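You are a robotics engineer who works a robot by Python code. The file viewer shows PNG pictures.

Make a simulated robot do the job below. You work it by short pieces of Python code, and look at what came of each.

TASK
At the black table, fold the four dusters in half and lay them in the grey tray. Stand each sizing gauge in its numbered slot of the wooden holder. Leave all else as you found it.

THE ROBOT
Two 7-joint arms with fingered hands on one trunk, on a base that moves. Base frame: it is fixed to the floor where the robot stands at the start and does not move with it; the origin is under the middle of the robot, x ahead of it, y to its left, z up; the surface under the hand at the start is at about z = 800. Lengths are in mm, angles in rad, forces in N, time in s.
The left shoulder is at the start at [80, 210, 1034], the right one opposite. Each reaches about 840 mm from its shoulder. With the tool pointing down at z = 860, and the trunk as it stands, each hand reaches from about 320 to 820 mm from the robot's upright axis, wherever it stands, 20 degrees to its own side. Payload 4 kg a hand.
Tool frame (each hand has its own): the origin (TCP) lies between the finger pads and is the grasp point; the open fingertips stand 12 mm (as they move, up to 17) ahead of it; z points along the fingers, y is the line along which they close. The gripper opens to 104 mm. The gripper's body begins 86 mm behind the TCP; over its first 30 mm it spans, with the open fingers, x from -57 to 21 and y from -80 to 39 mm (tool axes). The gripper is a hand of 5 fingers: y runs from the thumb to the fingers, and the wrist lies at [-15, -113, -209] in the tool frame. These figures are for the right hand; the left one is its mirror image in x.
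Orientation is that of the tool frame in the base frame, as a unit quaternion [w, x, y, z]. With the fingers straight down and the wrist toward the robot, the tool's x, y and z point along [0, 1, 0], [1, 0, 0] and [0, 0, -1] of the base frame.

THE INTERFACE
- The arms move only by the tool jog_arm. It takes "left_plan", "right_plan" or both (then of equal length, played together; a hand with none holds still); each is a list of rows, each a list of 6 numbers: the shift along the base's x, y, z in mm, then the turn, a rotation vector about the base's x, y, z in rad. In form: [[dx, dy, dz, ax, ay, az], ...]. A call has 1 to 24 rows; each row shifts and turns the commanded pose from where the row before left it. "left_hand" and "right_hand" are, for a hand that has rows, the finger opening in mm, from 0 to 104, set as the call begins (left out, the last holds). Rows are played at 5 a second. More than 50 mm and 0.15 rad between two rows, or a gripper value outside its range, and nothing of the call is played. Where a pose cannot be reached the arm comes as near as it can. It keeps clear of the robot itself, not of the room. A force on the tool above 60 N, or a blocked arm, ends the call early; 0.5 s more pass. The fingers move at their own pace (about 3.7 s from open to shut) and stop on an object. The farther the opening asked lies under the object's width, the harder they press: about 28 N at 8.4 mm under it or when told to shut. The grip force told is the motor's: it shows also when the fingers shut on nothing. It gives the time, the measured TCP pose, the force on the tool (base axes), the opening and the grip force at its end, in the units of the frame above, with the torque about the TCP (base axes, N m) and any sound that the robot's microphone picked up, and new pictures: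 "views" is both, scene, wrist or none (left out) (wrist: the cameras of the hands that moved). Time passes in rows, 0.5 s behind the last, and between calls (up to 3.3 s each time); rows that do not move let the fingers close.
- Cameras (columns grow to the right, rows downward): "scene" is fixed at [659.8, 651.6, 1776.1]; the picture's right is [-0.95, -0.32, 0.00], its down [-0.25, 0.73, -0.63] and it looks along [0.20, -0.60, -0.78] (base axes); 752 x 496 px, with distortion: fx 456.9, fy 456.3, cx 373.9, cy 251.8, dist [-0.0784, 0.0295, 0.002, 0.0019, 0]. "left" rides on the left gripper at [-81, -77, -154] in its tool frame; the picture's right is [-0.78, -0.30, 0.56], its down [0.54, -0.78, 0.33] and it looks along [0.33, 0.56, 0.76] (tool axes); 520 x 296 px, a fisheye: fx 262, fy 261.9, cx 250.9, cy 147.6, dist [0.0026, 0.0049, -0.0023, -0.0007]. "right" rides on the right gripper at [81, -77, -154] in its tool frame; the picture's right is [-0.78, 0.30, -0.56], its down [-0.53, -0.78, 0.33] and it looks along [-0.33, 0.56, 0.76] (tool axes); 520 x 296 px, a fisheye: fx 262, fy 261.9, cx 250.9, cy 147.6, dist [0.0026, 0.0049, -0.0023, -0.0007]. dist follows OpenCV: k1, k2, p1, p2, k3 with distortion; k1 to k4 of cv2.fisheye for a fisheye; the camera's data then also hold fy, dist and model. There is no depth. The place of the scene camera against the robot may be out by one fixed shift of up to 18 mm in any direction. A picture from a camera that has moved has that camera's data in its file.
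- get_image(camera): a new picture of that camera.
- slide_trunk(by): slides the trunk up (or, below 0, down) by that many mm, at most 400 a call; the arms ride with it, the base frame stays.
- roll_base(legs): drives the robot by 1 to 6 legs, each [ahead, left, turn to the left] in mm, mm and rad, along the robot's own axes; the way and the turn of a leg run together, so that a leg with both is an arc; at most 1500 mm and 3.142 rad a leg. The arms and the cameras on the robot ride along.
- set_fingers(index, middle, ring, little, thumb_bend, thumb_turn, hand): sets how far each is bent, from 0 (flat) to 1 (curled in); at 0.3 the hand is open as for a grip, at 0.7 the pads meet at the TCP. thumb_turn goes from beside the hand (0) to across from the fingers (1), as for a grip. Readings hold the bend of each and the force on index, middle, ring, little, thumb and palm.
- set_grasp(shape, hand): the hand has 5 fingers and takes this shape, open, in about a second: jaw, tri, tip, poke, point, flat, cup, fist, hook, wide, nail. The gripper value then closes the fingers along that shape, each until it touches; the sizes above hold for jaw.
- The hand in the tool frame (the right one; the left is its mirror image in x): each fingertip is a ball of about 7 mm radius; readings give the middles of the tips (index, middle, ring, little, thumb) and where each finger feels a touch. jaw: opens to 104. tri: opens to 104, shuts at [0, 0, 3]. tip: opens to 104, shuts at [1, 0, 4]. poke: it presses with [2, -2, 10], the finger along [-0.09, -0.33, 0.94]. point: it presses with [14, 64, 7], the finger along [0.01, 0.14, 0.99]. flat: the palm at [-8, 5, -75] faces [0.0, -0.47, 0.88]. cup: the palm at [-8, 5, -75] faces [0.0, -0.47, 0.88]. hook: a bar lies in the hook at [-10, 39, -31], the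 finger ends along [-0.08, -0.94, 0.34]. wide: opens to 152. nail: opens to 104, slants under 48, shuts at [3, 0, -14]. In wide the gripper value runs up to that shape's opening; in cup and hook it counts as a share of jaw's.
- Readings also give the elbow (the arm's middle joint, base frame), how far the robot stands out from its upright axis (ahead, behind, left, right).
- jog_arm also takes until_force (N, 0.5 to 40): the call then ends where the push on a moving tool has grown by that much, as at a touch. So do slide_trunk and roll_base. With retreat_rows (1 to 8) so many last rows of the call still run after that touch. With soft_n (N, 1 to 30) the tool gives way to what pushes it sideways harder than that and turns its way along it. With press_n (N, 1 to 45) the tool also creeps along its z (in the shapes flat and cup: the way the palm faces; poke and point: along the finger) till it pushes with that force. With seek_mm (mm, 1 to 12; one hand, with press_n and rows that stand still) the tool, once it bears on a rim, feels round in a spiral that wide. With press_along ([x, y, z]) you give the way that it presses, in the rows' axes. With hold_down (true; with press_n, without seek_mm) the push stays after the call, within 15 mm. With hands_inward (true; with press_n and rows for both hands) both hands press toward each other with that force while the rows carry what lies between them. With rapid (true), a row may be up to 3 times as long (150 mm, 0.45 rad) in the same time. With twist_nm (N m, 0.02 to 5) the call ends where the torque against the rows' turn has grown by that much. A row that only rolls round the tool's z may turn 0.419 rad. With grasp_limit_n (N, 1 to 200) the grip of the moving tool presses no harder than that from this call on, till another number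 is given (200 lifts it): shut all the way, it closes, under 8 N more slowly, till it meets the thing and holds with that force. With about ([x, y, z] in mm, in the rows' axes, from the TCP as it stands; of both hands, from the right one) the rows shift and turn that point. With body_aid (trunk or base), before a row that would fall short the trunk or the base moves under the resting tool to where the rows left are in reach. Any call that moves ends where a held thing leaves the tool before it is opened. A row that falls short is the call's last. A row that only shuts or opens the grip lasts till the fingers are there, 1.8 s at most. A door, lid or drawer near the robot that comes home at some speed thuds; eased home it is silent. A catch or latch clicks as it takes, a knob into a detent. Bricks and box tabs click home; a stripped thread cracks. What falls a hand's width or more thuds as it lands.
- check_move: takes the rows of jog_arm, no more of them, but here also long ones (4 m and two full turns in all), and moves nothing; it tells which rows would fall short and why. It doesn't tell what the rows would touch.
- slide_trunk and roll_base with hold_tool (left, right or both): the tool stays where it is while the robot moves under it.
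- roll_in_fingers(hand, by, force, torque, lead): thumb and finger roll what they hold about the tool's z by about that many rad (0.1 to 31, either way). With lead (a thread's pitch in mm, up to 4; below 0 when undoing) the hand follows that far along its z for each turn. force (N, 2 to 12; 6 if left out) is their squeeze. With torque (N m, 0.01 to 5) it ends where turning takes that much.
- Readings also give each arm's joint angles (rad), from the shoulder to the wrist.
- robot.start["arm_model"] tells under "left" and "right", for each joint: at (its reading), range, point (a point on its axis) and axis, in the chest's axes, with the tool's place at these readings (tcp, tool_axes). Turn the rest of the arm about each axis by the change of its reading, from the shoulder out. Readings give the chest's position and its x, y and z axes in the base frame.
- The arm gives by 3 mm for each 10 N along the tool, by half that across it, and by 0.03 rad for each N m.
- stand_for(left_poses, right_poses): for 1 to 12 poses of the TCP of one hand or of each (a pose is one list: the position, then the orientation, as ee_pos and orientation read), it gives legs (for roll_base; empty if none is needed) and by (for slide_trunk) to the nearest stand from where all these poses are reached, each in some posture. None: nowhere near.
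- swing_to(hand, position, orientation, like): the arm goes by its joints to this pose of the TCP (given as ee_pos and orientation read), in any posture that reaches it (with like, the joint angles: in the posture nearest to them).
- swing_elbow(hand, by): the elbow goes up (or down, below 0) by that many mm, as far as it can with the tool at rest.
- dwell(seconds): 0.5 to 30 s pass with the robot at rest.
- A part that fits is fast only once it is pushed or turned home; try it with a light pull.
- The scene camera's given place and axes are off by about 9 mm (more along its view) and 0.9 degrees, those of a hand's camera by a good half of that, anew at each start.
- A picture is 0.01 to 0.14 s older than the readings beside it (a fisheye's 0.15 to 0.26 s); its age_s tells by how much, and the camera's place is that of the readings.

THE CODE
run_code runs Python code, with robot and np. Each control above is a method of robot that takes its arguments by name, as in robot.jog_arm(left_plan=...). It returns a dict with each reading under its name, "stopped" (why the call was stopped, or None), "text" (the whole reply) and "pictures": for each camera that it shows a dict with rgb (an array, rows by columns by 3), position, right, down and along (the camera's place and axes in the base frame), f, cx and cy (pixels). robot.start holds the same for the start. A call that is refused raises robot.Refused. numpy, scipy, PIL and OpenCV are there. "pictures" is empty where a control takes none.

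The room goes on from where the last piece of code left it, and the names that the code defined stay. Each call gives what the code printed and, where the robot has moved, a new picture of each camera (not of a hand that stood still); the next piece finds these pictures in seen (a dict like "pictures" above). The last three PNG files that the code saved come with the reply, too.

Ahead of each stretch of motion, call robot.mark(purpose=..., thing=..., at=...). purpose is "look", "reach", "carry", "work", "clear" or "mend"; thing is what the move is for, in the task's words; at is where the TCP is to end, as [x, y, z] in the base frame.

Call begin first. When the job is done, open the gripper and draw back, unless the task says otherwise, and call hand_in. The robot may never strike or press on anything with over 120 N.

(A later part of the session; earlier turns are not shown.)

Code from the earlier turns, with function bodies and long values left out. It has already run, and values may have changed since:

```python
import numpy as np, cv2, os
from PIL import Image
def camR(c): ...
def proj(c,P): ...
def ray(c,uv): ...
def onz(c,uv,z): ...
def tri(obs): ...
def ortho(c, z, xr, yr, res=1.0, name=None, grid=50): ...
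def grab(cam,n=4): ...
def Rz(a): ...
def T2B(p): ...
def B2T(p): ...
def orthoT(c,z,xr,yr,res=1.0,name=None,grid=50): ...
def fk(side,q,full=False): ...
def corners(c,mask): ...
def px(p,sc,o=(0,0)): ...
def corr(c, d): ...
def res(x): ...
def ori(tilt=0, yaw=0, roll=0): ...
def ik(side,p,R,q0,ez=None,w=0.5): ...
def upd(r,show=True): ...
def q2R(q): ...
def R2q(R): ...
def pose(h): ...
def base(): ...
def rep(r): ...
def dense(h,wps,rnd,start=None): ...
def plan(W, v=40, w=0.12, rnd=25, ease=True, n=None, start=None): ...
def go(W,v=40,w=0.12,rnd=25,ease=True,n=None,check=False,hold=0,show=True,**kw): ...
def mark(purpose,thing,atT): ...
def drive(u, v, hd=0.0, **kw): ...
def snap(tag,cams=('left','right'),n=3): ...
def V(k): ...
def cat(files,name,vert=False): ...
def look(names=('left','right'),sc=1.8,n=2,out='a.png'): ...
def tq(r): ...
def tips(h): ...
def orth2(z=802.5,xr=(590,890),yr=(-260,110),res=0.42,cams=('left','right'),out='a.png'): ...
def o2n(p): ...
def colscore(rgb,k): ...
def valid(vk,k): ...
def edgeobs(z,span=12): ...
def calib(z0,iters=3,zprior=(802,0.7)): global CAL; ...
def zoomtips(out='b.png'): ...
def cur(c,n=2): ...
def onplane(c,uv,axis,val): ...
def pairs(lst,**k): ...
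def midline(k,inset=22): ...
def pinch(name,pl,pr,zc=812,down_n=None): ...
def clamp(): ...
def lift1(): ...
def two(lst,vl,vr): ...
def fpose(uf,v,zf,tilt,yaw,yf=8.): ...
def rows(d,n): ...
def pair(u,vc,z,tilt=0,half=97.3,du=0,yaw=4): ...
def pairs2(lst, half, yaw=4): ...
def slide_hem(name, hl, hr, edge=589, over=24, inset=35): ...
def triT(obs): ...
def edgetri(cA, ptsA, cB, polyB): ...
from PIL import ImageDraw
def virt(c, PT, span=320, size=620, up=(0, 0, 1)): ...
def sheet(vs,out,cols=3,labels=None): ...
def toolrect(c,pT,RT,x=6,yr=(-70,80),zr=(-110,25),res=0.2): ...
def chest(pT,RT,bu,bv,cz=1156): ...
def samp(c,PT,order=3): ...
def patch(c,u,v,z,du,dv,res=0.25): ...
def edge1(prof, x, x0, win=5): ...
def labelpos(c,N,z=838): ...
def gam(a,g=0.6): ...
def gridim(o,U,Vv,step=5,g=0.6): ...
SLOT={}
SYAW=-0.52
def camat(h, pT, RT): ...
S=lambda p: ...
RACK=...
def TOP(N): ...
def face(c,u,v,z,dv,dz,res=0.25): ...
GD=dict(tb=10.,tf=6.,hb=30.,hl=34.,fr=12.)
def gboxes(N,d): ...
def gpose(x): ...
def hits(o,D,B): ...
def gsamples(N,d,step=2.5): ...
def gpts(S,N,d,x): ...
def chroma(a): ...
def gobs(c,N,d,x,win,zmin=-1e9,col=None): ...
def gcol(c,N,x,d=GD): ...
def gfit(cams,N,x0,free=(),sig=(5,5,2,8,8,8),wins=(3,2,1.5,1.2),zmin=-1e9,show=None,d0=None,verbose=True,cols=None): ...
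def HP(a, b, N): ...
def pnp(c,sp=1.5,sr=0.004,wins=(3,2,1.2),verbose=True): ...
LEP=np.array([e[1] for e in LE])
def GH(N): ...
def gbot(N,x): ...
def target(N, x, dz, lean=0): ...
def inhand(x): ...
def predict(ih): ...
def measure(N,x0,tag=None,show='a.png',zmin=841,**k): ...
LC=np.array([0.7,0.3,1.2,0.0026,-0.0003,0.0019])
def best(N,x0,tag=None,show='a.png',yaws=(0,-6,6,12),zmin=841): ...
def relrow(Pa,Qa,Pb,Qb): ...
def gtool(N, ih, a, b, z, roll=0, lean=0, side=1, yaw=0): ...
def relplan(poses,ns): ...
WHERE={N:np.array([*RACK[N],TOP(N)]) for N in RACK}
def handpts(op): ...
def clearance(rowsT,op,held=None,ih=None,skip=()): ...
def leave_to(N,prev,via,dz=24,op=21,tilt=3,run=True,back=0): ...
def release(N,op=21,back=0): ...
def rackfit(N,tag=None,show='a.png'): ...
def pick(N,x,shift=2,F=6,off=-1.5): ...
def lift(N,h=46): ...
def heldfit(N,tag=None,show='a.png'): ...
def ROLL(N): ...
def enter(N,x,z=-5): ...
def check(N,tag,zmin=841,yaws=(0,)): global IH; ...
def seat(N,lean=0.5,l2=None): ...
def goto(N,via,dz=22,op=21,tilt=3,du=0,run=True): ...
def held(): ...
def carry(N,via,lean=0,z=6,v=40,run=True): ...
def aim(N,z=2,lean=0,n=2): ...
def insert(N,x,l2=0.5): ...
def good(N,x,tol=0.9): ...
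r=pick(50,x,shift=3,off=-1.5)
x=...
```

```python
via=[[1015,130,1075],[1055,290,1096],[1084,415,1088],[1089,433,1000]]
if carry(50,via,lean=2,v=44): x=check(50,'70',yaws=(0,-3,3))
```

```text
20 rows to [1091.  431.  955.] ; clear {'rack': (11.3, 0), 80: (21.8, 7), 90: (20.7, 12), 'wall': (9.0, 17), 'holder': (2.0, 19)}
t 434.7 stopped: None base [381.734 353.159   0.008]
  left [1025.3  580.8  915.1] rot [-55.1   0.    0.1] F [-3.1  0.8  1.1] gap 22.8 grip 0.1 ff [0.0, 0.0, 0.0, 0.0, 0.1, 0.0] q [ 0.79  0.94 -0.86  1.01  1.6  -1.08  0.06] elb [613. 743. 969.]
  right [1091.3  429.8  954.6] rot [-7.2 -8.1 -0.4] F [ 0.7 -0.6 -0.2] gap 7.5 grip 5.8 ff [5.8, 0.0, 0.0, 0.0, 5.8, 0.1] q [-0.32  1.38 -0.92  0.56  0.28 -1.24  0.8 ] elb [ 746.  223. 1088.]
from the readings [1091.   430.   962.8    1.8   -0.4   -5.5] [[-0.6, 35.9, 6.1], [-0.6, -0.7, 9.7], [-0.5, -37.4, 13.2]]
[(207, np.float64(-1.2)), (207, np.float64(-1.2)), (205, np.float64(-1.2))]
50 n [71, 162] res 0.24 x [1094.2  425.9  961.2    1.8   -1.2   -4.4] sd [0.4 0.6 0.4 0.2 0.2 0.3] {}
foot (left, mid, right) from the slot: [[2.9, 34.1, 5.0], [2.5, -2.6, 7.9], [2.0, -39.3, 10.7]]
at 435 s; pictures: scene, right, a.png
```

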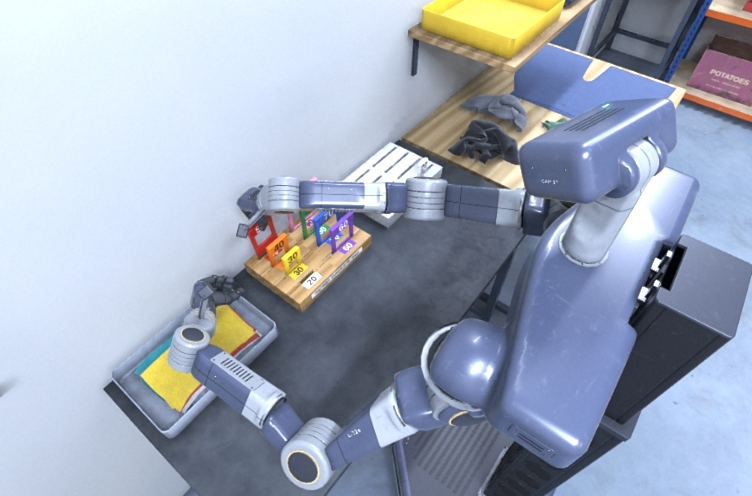

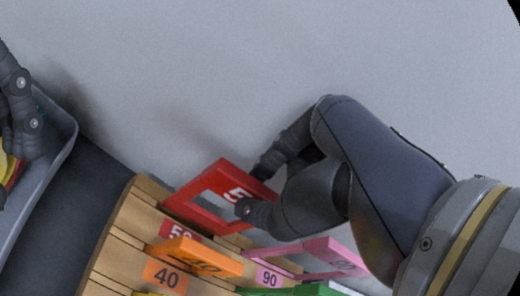

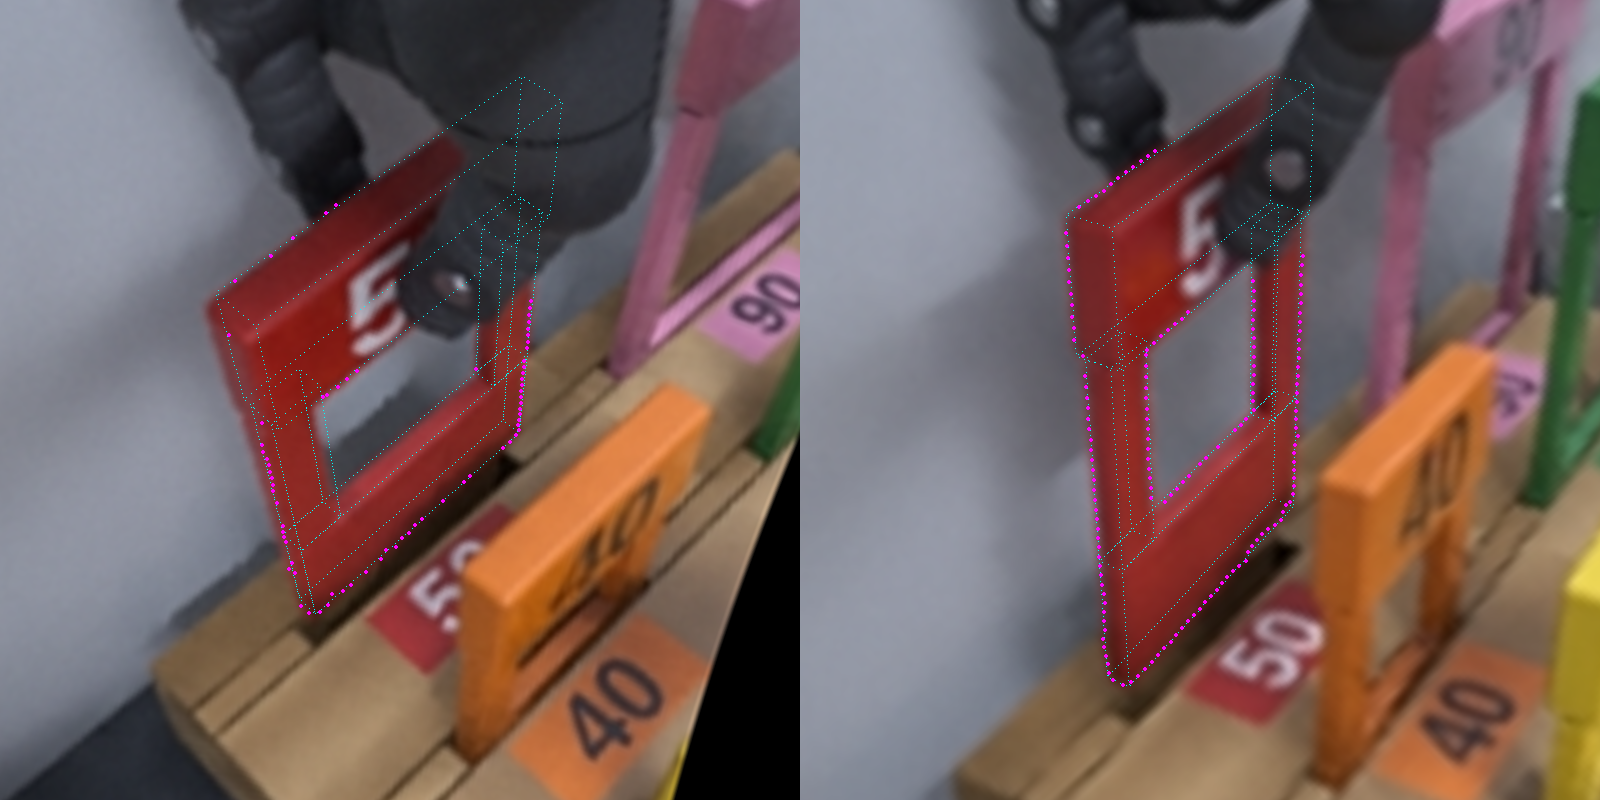

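```python
cr,_=pnp(V('R70')); cl,_=pnp(corr(V('L70'),LC),sp=.7,sr=.003)
x0=np.array([1091,430,962.8,1.8,-.4,-5.5])
for c in(cr,cl): print(gcol(c,50,x0))
red=[np.array([150,40,40.])]*2
y,_=gfit([cr],50,x0,sig=(2,2,.7,3,3,3),wins=(5,3,2,1.2),cols=red); print(gbot(50,y).tolist())
y,_=gfit([cl],50,x0,sig=(2,2,.7,3,3,3),wins=(5,3,2,1.2),cols=red); print(gbot(50,y).tolist())
y,_=gfit([cr,cl],50,x0,wins=(5,3,2,1.2),cols=red,show='a.png'); print(gbot(50,y).tolist())
ims=[]
for c in(cr,cl):
    o,ok,U,Vv=patch(c,1075,410,840.2,45,85,0.2); o[~ok]=0; I=Image.fromarray(gam(o,.8)); D=ImageDraw.Draw(I)
    T=lambda p:((Vv[0]-p[1])/.2,(U[0]-p[0])/.2)
    for N in(40,50,90,80): D.line([T(HP(a,b*(N/2+14),N)) for a,b in((4.35,1),(4.35,-1),(-4.35,-1),(-4.35,1),(4.35,1))],fill=(0,255,0))
    for p in LEP: D.point(T(p),fill=(0,255,255))
    ims.append(np.array(I))
sheet(ims,'b.png',2)
```

```text
pnp {40: 8, 50: 6, 90: 17} res 0.09 [ 0.4 -0.3  1.1] [ 0.0019 -0.001   0.    ] slots seen off by {20: [-1.5, 0.1], 50: [-1.3, -0.1], 60: [-1.8, -0.3], 90: [-1.4, -0.4]}
pnp {20: 6, 30: 11, 40: 9, 50: 4, 70: 13, 80: 8, 90: 10} res 0.08 [-0.2 -0.  -0. ] [-0.0001 -0.0002 -0.0006] slots seen off by {20: [-0.2, -0.2], 50: [-0.1, -0.4], 60: [-0.2, -0.2], 90: [-0.2, -0.4]}
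[136.94919318  34.65807859  34.42127484]
[135.0040964   39.44342086  38.4445202 ]
50 n [113] res 0.25 x [1092.9  424.4  962.5    2.    -0.1   -2.7] sd [0.7 0.6 1.  0.2 0.3 0.3] {}
[[1.4, 36.2, 7.3], [1.6, -0.6, 9.0], [1.9, -37.3, 10.8]]
50 n [122] res 0.19 x [1092.3  429.2  962.9    2.4   -1.4   -5.5] sd [1.  1.6 0.9 0.3 0.3 0.5] {}
[[2.1, 35.1, 6.3], [1.5, -1.5, 9.8], [1.0, -38.1, 13.4]]
50 n [106, 126] res 0.24 x [1093.5  425.4  961.7    2.    -0.9   -3.6] sd [0.4 0.5 0.5 0.1 0.2 0.3] {}
[[2.4, 35.2, 5.9], [2.1, -1.6, 8.2], [1.8, -38.3, 10.6]]
at 435 s; pictures: a.png, b.png
```

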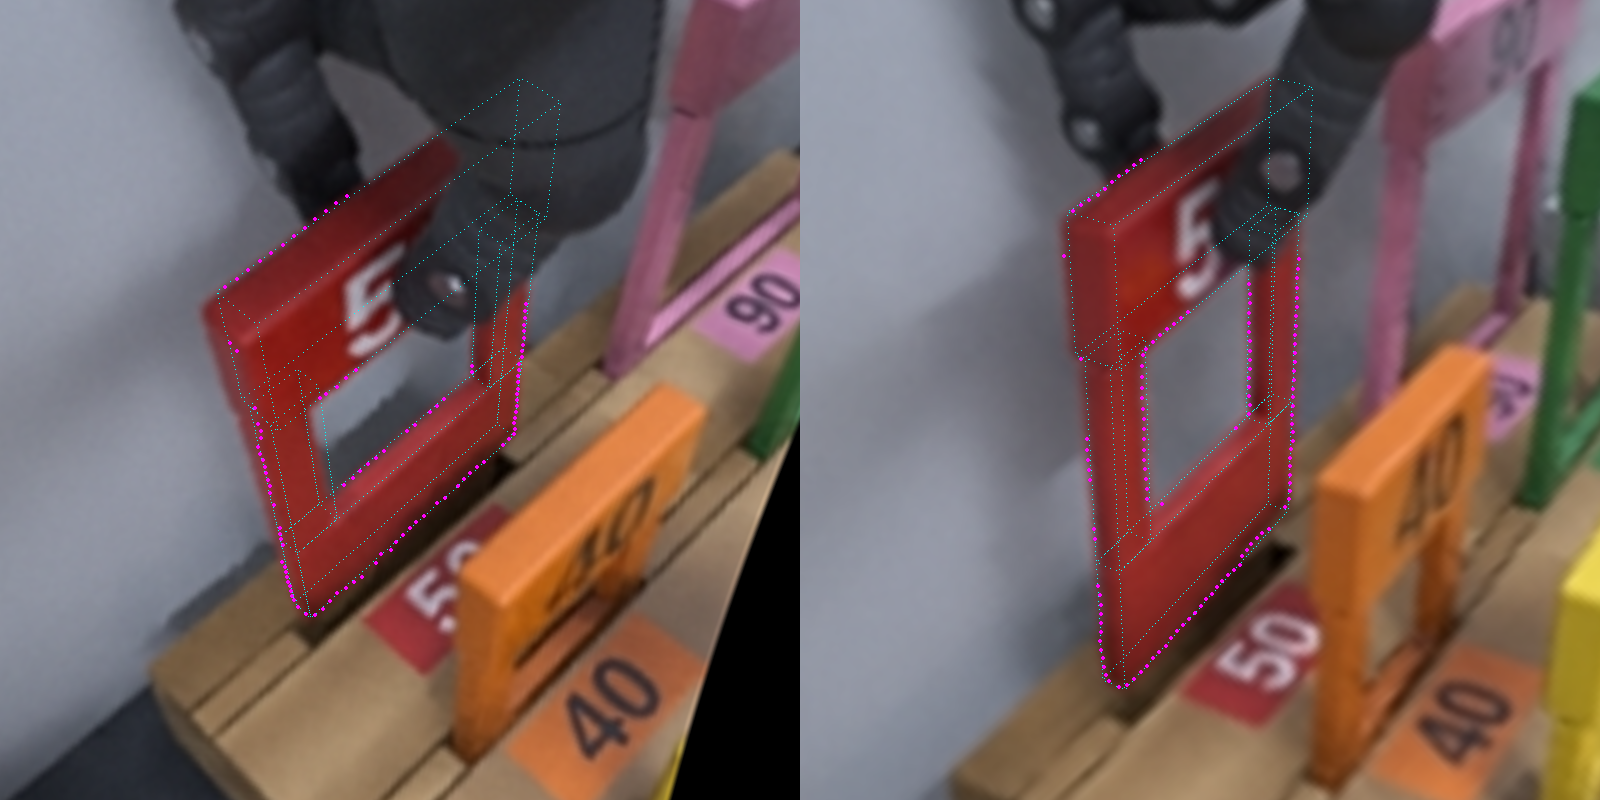

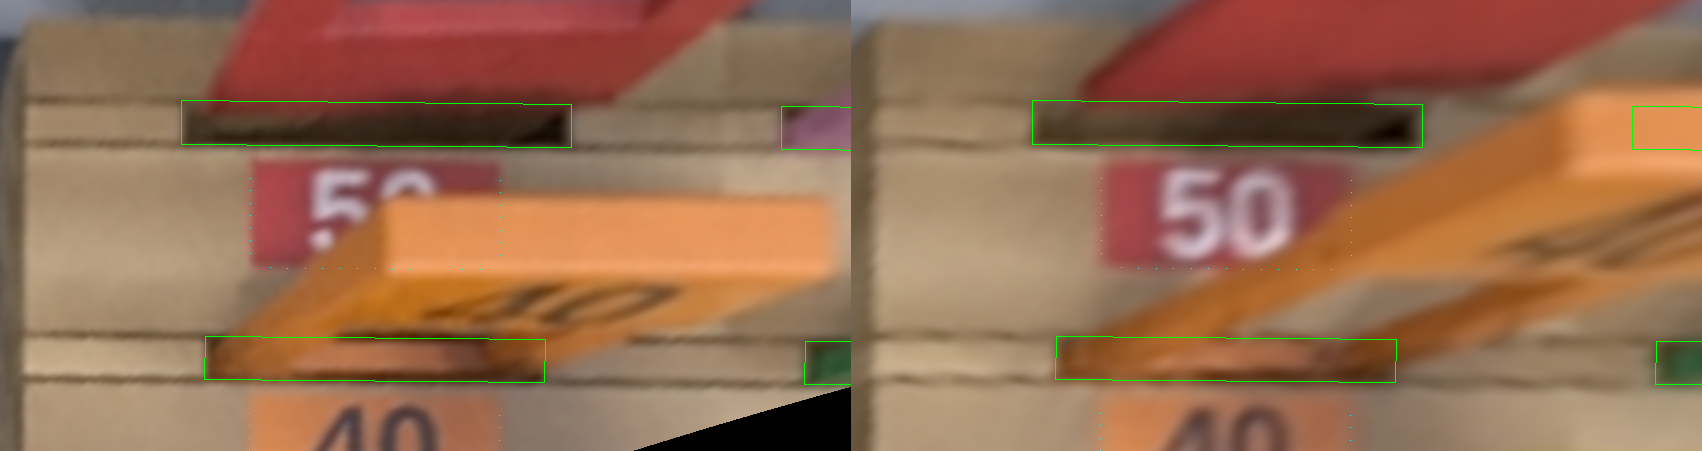

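```python
_gcol=gcol
def gcol(c,N,x,d=GD):
    k=_gcol(c,N,x,d)
    return np.array([135.,58,60]) if N==50 else k
for cams in([cr],[cl]):
    y,_=gfit(cams,50,x0,sig=(2,2,.7,3,3,3),wins=(5,3,2,1.2)); print(gbot(50,y).tolist())
y,_=gfit([cr,cl],50,x0,wins=(5,3,2,1.2),show='a.png'); print(gbot(50,y).tolist())
```

```text
50 n [159] res 0.18 x [1092.6  429.8  963.     2.    -1.4   -5.3] sd [0.6 0.4 0.8 0.2 0.3 0.2] {}
[[1.7, 36.1, 6.4], [1.2, -0.6, 9.8], [0.6, -37.2, 13.3]]
50 n [172] res 0.16 x [1093.2  427.5  962.     2.    -1.5   -4.9] sd [0.9 1.3 0.7 0.3 0.2 0.3] {}
[[2.4, 34.8, 5.7], [1.8, -1.9, 8.8], [1.2, -38.5, 11.9]]
50 n [160, 169] res 0.22 x [1091.8  430.1  963.6    2.2   -1.2   -5.3] sd [0.3 0.2 0.3 0.1 0.2 0.2] {}
[[1.2, 36.5, 7.1], [0.8, -0.1, 10.5], [0.4, -36.8, 13.9]]
at 435 s; pictures: a.png
```

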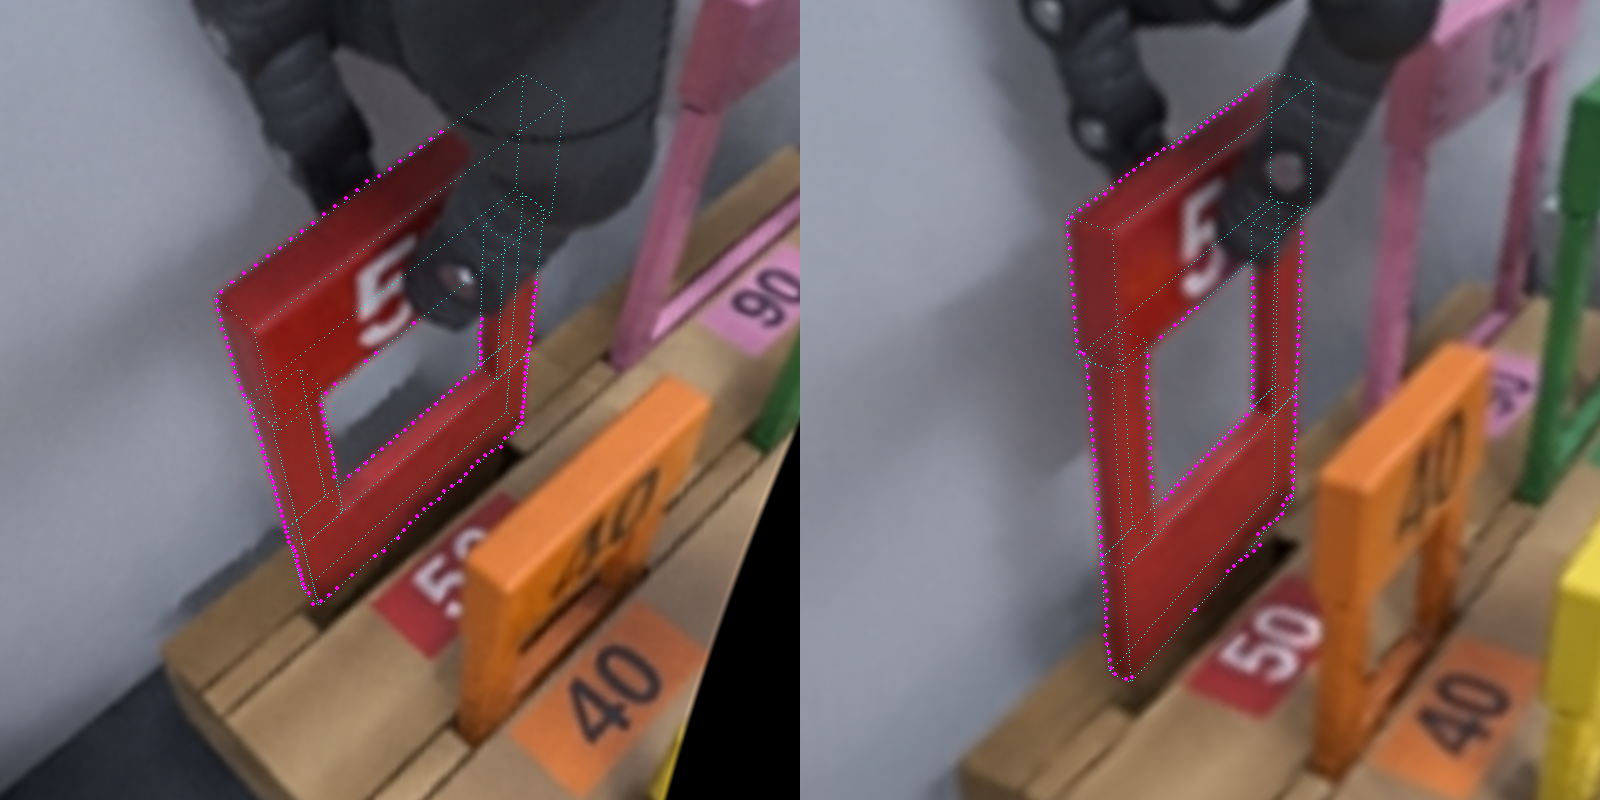

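```python
x=y; IH=inhand(x)
aim(50,lean=2); x=check(50,'71')
if good(50,x): insert(50,x,l2=1.8); x=check(50,'72',843)
```

```text
t 435.7 None [1.7, 10.3, 4.0] [0.0, -12.2, 2.7]
from the readings [1091.2  431.6  958.5    2.    -0.6   -6.2] [[-0.0, 36.2, 1.6], [-0.1, -0.4, 5.5], [-0.1, -37.0, 9.5]]
[(300, np.float64(1.2))]
50 n [151, 171] res 0.22 x [1091.3  430.   958.3   -0.     1.2   -6.1] sd [0.3 0.2 0.3 0.1 0.2 0.2] {}
foot (left, mid, right) from the slot: [[-4.7, 34.7, 1.3], [-3.6, -1.9, 5.2], [-2.5, -38.5, 9.2]]
at 436 s; pictures: scene, right, a.png
```

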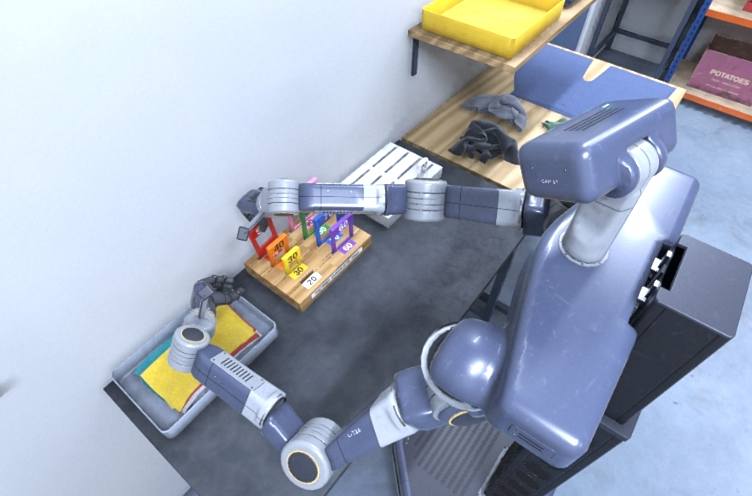

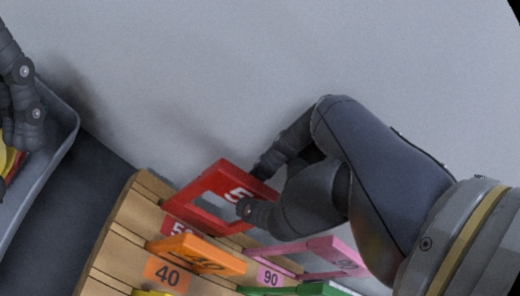

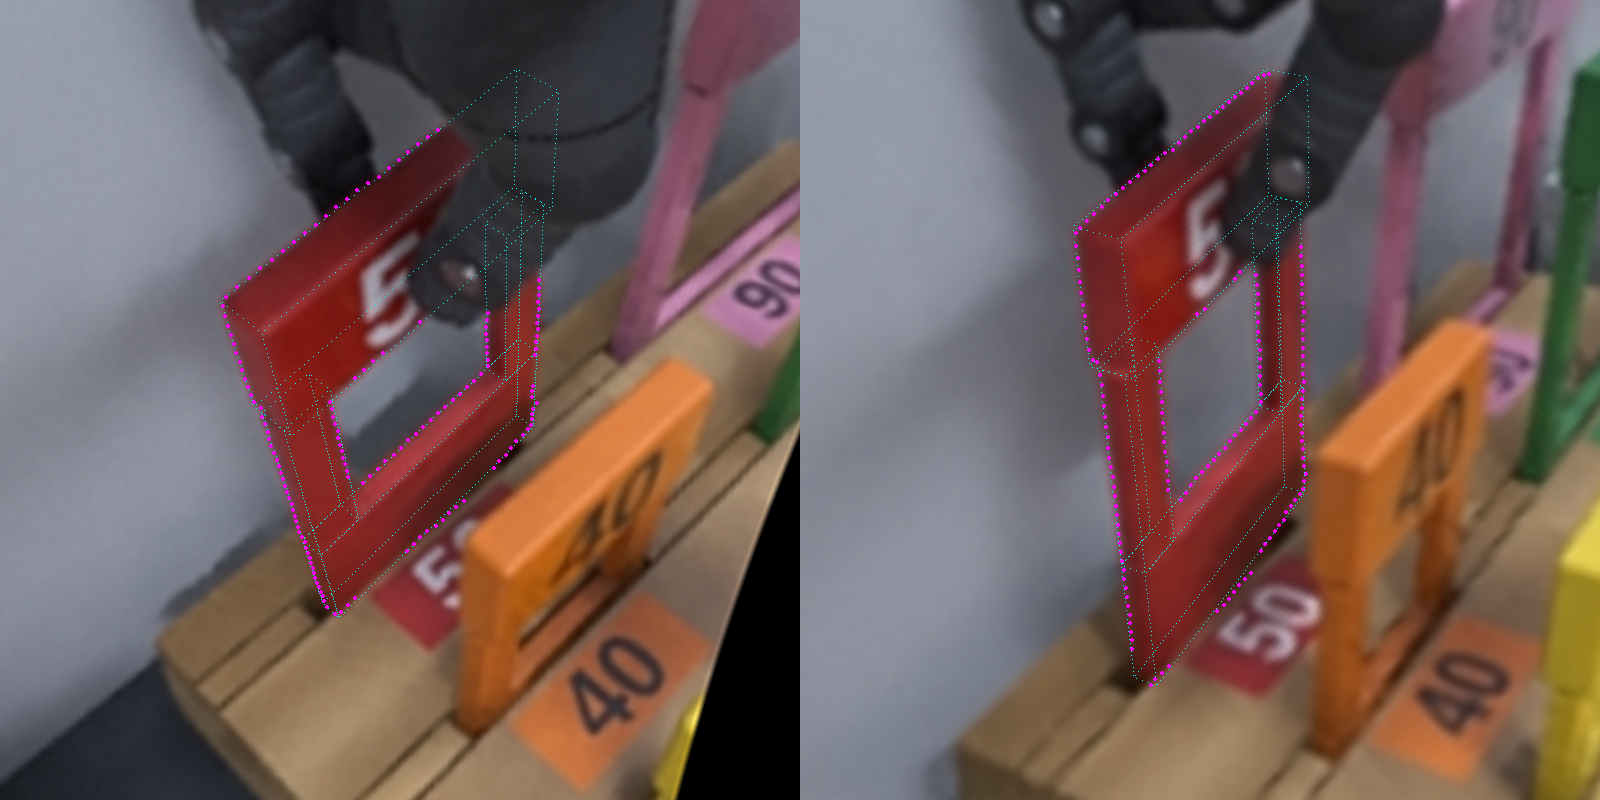

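```python
aim(50,z=2.2,lean=1); x=check(50,'71b')
if good(50,x): insert(50,x,l2=1.5); x=check(50,'72',843)
```

```text
t 436.6 None [1.7, 10.3, 4.0] [0.0, -12.2, 2.7]
from the readings [1092.8  430.7  959.2    0.8   -0.3   -6. ] [[-0.9, 35.7, 2.3], [-0.8, -0.9, 6.1], [-0.6, -37.5, 10.0]]
[(312, np.float64(-0.3))]
50 n [161, 169] res 0.21 x [1092.9  431.2  959.6    0.9   -0.3   -6.1] sd [0.3 0.3 0.3 0.1 0.2 0.2] {}
foot (left, mid, right) from the slot: [[-0.7, 35.9, 2.7], [-0.5, -0.7, 6.6], [-0.4, -37.3, 10.5]]
clear {'wall': (7.8, 0), 40: (8.5, 14)}
t 440.3 stopped: stopped in row 15 (right hand): the force on the tool changed by as much as was asked; the commanded pose now lies on the row's line, as far along as the tool got base [381.734 353.159   0.008]
  left [1025.2  580.8  915.1] rot [-55.1   0.    0.1] F [-3.4  1.3  1.2] gap 22.8 grip 0.1 ff [0.2, 0.0, 0.1, 0.1, 0.0, 0.1] q [ 0.79  0.94 -0.86  1.01  1.6  -1.08  0.06] elb [613. 743. 970.]
  right [1092.  422.  913.] rot [-1.7 -9.3 -2.2] F [-0.2 -2.1  1.4] gap 7.8 grip 6.4 ff [6.0, 0.0, 0.0, 0.0, 5.9, 0.0] q [-0.24  1.26 -0.95  0.68  0.26 -1.16  0.91] elb [ 742.  197. 1057.]
from the readings [1092.3  420.3  922.     1.6   -0.7    0.2] [[0.4, 37.7, -31.5], [0.3, 1.0, -31.7], [0.2, -35.8, -31.8]]
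[(194, np.float64(-0.9))]
50 n [86, 114] res 0.16 x [1092.8  420.2  922.4    1.3   -0.9    0.3] sd [0.4 0.3 0.5 0.5 0.2 0.3] {}
foot (left, mid, right) from the slot: [[0.5, 37.8, -31.1], [0.3, 1.0, -31.3], [0.1, -35.8, -31.4]]
at 441 s; pictures: scene, right, a.png
```

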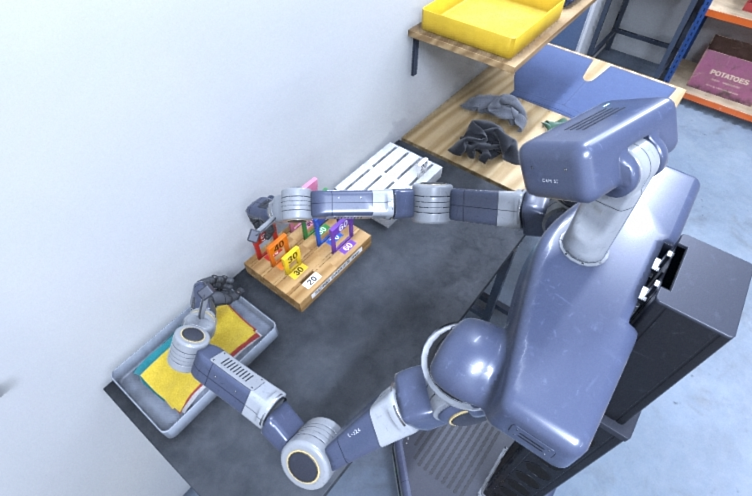

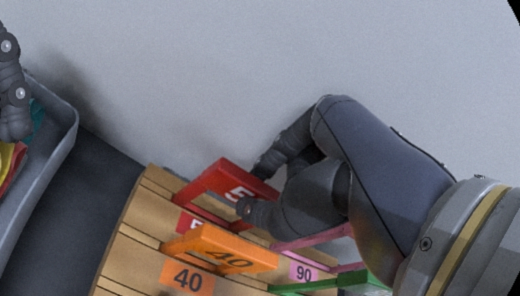

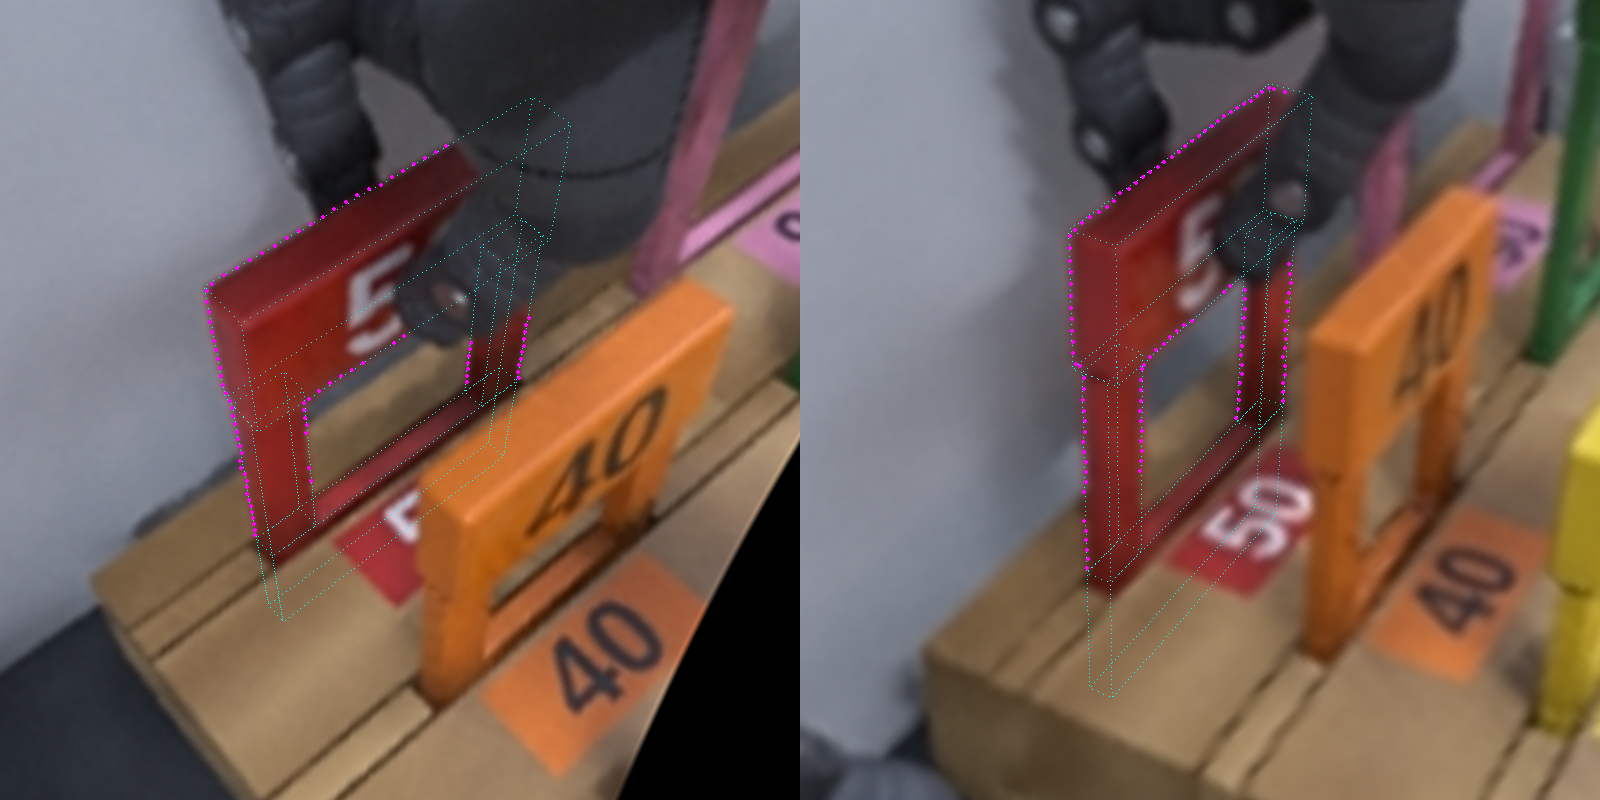

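```python
WHERE[50]=x[:3].copy(); RACK[20]=(943.5,-77); WHERE[20]=np.array([*RACK[20],TOP(20)])
release(50,op=20)
r=goto(20,[[1080,405,998],[1020,230,995],[948,-30,932]],tilt=4,du=-1)
snap('73',n=6); c=V('R73')
v=virt(c,[943,-77,870],130,800); I=Image.fromarray((255*(v['rgb']/255.)**1.8).astype(np.uint8)); D=ImageDraw.Draw(I)
for a in proj(v,T2B(gpts(gsamples(20,GD,1.5),20,GD,[943.5,-77,892.6,-3,-.6,0]))): D.point(tuple(a),fill=(255,0,255))
I.save('a.png'); look(out='b.png')
```

```text
t 443.1 stopped: None base [381.734 353.159   0.008]
  left [1025.3  580.9  915. ] rot [-55.3   0.   -0. ] F [-2.9  1.   1.1] gap 22.8 grip 0.0 ff [0.0, 0.0, 0.0, 0.1, 0.0, 0.0] q [ 0.79  0.94 -0.86  1.01  1.6  -1.08  0.06] elb [613. 743. 970.]
  right [1092.2  422.   945. ] rot [-1.7 -9.3 -2.2] F [ 1.4 -1.2 -0.1] gap 19.2 grip 0.1 ff [0.0, 0.0, 0.0, 0.0, 0.0, 0.0] q [-0.23  1.31 -0.92  0.7   0.28 -1.22  0.87] elb [ 746.  198. 1070.]
16 rows; clear {50: (17.5, 0), 'wall': (4.4, 0), 20: (14.4, 14)}
t 447.3 stopped: None base [381.734 353.159   0.006]
  left [1025.1  579.8  915.4] rot [-55.1   0.    0.1] F [-2.6  1.8  1.6] gap 22.8 grip 0.1 ff [0.1, 0.0, 0.0, 0.0, 0.0, 0.0] q [ 0.79  0.94 -0.86  1.    1.6  -1.08  0.06] elb [614. 744. 970.]
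  right [942.2 -76.2 913.8] rot [ 0.2 -4.1 -0.6] F [-0.9 -2.2  1.6] gap 19.2 grip 0.0 ff [0.1, 0.0, 0.0, 0.0, 0.0, 0.0] q [ 1.06  0.87 -0.72  1.46  0.75 -1.38 -0.16] elb [562. -52. 952.]
at 447 s; pictures: scene, right, a.png, b.png
```

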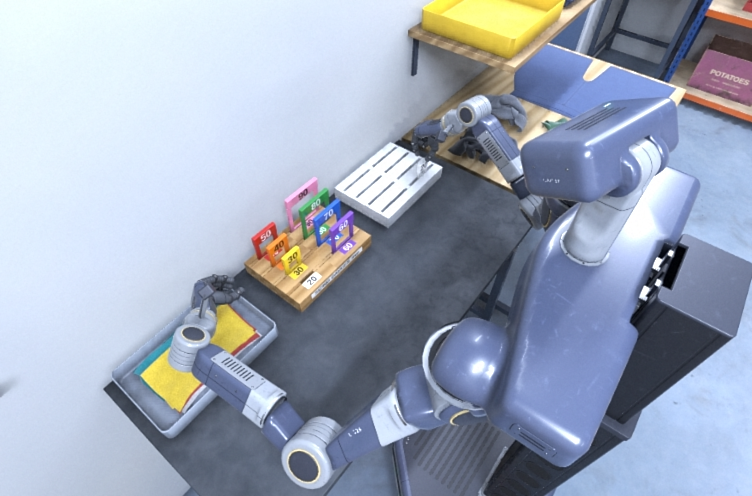

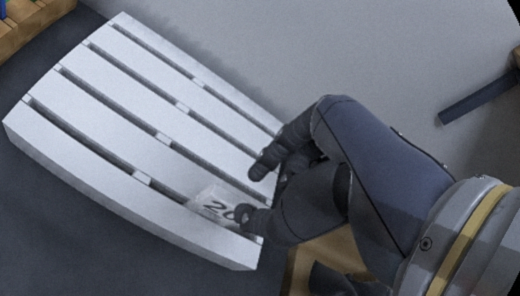

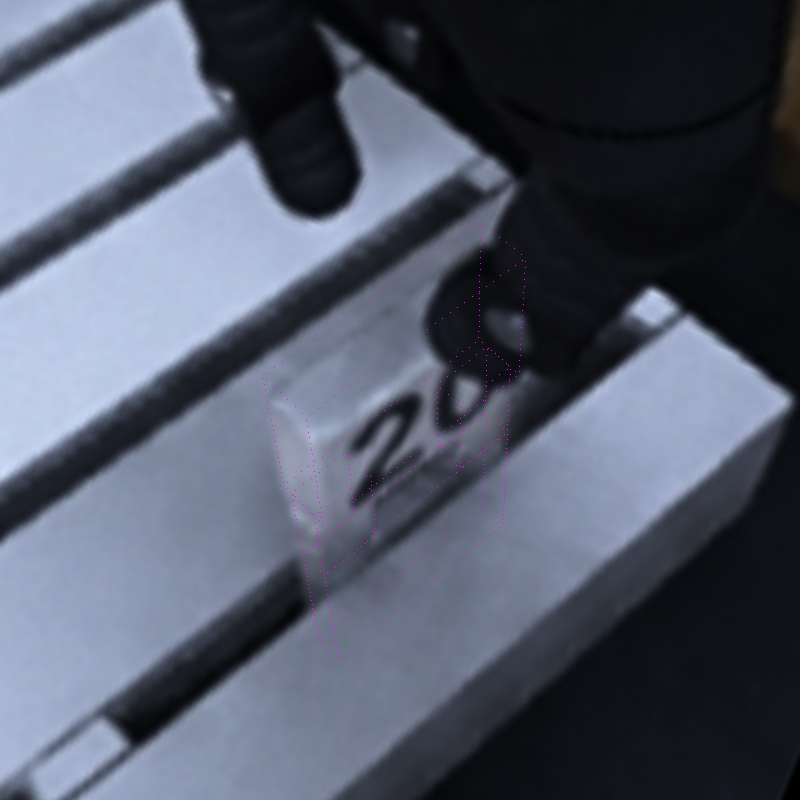

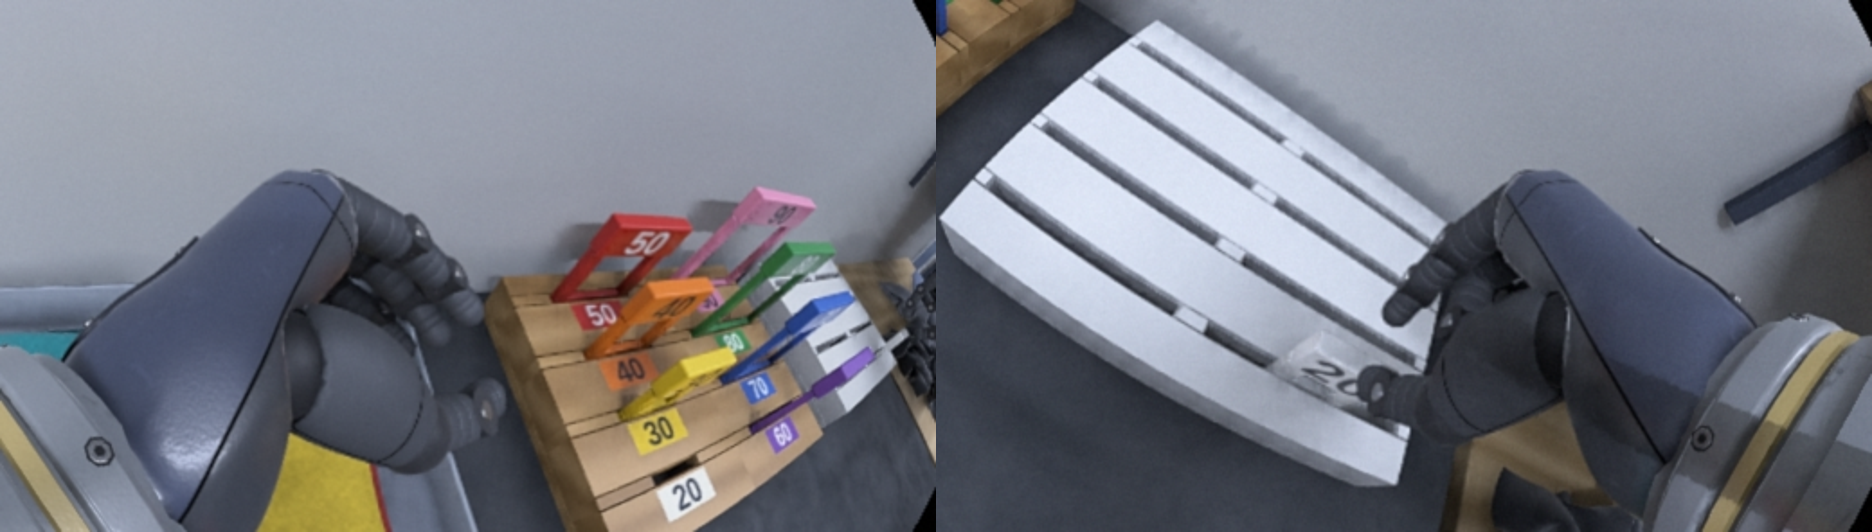

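```python
print(pose('right')); print(pose('left'))
```

```text
(array([942.16540148, -76.15304491, 913.8       ]), array([[ 0.01061446,  0.9974156 ,  0.07105956],
       [ 0.99993442, -0.01089319,  0.00353601],
       [ 0.00430093,  0.07101736, -0.99746581]]))
(array([1025.12663647,  579.77890544,  915.4       ]), array([[-0.00123008,  0.99999924, -0.00005808],
       [ 0.57227746,  0.00065632, -0.8200598 ],
       [-0.82005914, -0.00104198, -0.57227784]]))
at 447 s; pictures: none, as the robot has not moved
```

```python
from PIL import Image
import cv2
a=robot.get_image(camera='right')
im=a['pictures']['right']['rgb'] if 'pictures' in a else a['rgb']
Image.fromarray(im).resize((1560,888),Image.LANCZOS).save('a.png')
s=robot.get_image(camera='scene')
im=s['pictures']['scene']['rgb'] if 'pictures' in s else s['rgb']
Image.fromarray(im).resize((1504,992),Image.LANCZOS).save('b.png')
print(WHERE,RACK,SLOT,SYAW)
```

```text
{30: array([1001.45554463,  420.35142058,  902.35059802]), 40: array([1046.97940722,  419.64073097,  912.70286775]), 70: array([1000.30343616,  281.28667324,  942.97025896]), 80: array([1044.10391412,  279.21048965,  952.28797084]), 20: array([943.5, -77. , 892.6]), 50: array([1092.80194776,  420.21070879,  922.38897194]), 60: array([951.06953918, 279.82906019, 932.34587151]), 90: array([1091.30161104,  279.41843554,  963.01377613])} {30: (945, 60.4), 40: (992.5, 63), 70: (1039, 59.7), 80: (1087.5, 62.4), 20: (943.5, -77), 50: (992, -77.5), 60: (1038.5, -77.2), 90: (1085.5, -77.5)} {20: array([954.07634772, 420.61472702, 840.2       ]), 60: array([952.81887499, 280.60949574, 840.2       ]), 30: array([1001.10780801,  420.31768622,  840.2       ]), 70: array([999.85033529, 280.31245494, 840.2       ]), 40: array([1048.13926831,  420.02064542,  840.2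       ]), 80: array([1046.88179558,  280.01541414,  840.2       ]), 50: array([1095.17072861,  419.72360462,  840.2       ]), 90: array([1093.91325588,  279.71837334,  840.2       ])} -0.52
at 447 s; pictures: a.png, b.png
```

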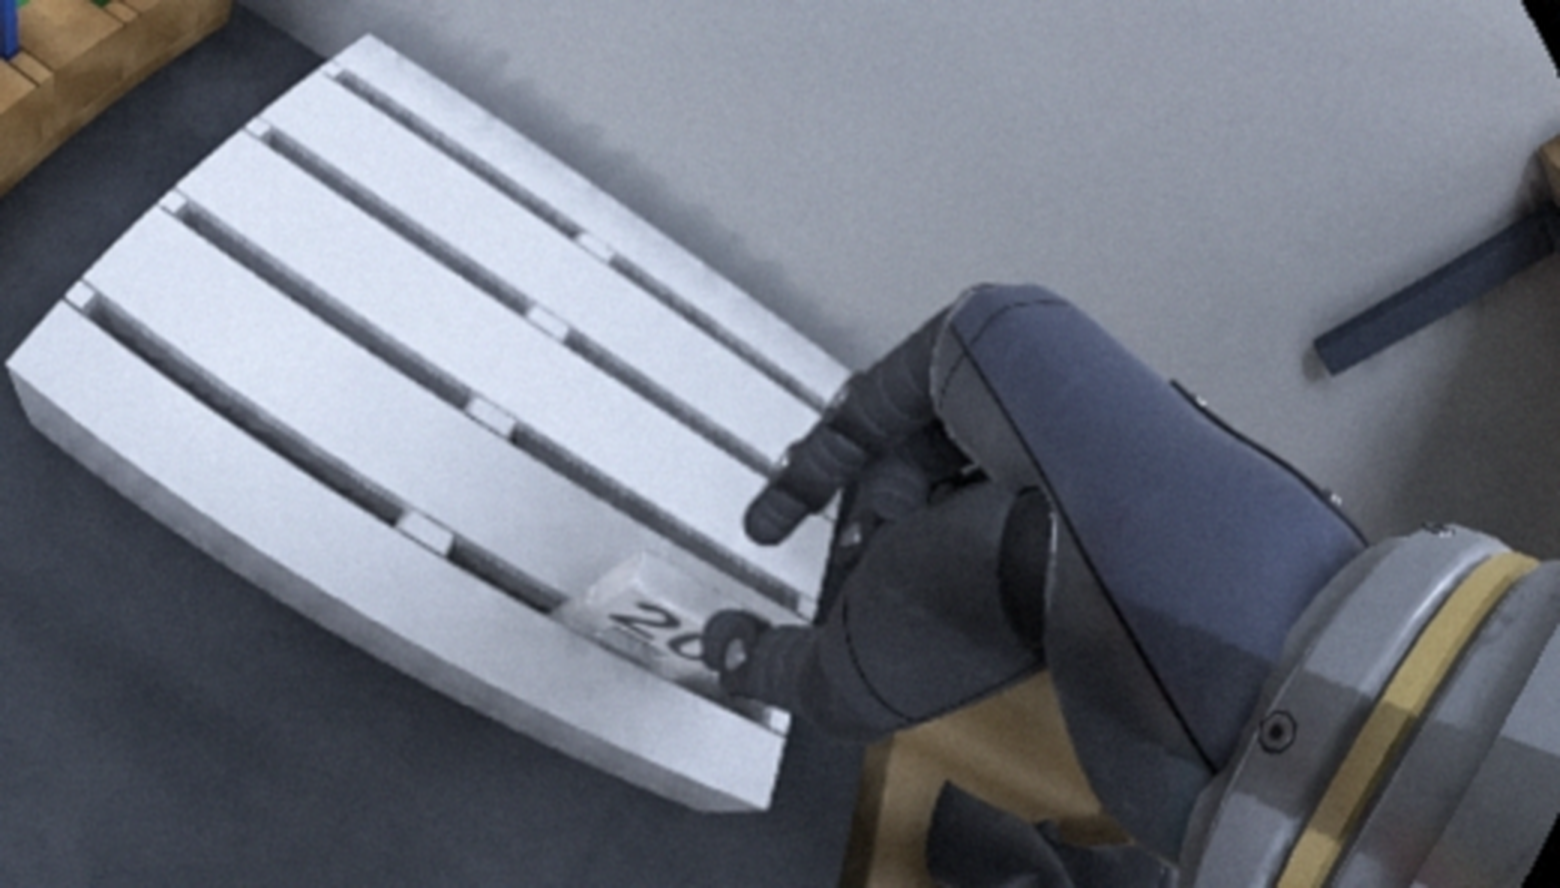

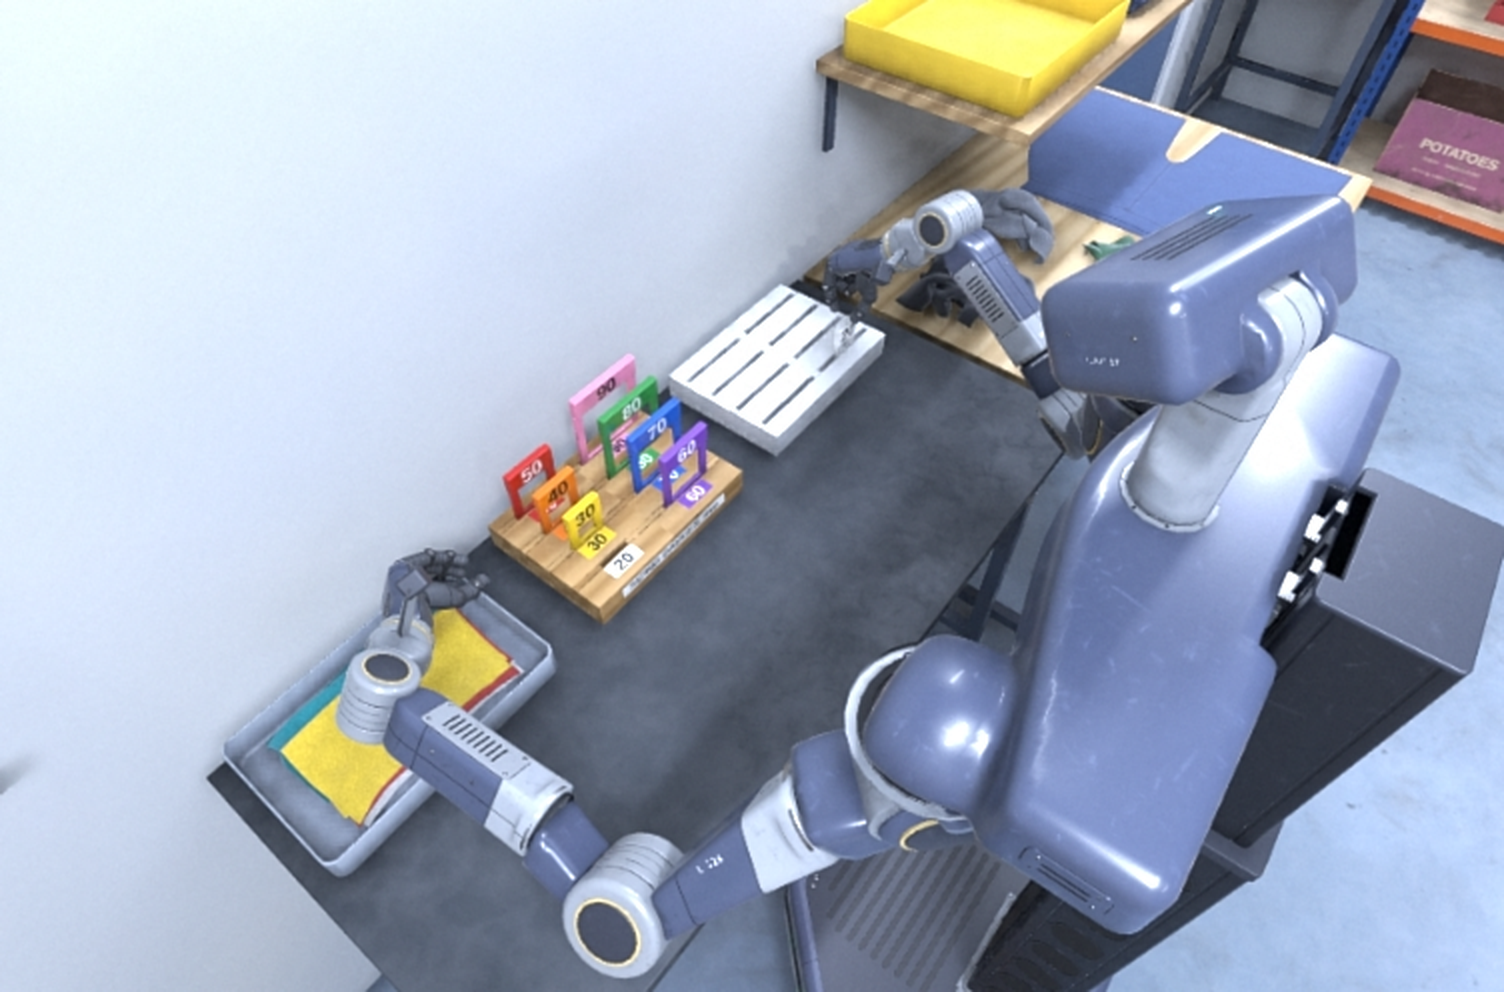

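```python
r=pick(20,np.array([942,-77,892.6]),shift=2,off=-1)
if r is not None and held():
    lift(20)
print(pose('right'))
```

```text
clear {}
t 450.9 stopped: None base [381.734 353.159   0.008]
  left [1025.1  579.8  915.3] rot [-55.1   0.    0.1] F [-2.4  2.   1.6] gap 22.8 grip 0.1 ff [0.0, 0.1, 0.1, 0.0, 0.1, 0.0] q [ 0.79  0.94 -0.86  1.    1.6  -1.08  0.06] elb [614. 744. 970.]
  right [939.8 -77.5 885.4] rot [ 0.2 -4.1 -0.6] F [-0.5 -2.3  0.9] gap 7.2 grip 5.9 ff [5.4, 0.0, 0.1, 0.0, 5.4, 0.1] q [ 1.07  0.81 -0.73  1.44  0.72 -1.33 -0.2 ] elb [552. -42. 938.]
[0.5, 9.4, 4.4] [0.5, -12.4, 3.1]
t 452.5 stopped: None base [381.734 353.159   0.006]
  left [1025.1  579.8  915.3] rot [-55.1   0.    0.1] F [-2.6  1.9  1.7] gap 22.8 grip 0.0 ff [0.0, 0.1, 0.0, 0.1, 0.1, 0.0] q [ 0.79  0.94 -0.86  1.    1.6  -1.08  0.06] elb [614. 744. 969.]
  right [939.3 -77.3 931.1] rot [ 0.2 -4.1 -0.6] F [ 0.2 -2.9 -0.5] gap 6.9 grip 6.1 ff [5.3, 0.1, 0.0, 0.0, 5.3, 0.0] q [ 1.05  0.9  -0.69  1.47  0.75 -1.43 -0.15] elb [566. -56. 958.]
[0.5, 9.4, 4.4] [0.5, -12.4, 3.1]
(array([939.28655637, -77.30727661, 931.1       ]), array([[ 0.01061446,  0.9974156 ,  0.07105956],
       [ 0.99993442, -0.01089319,  0.00353601],
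       [ 0.00430093,  0.07101736, -0.99746581]]))
at 453 s; pictures: scene, right
```

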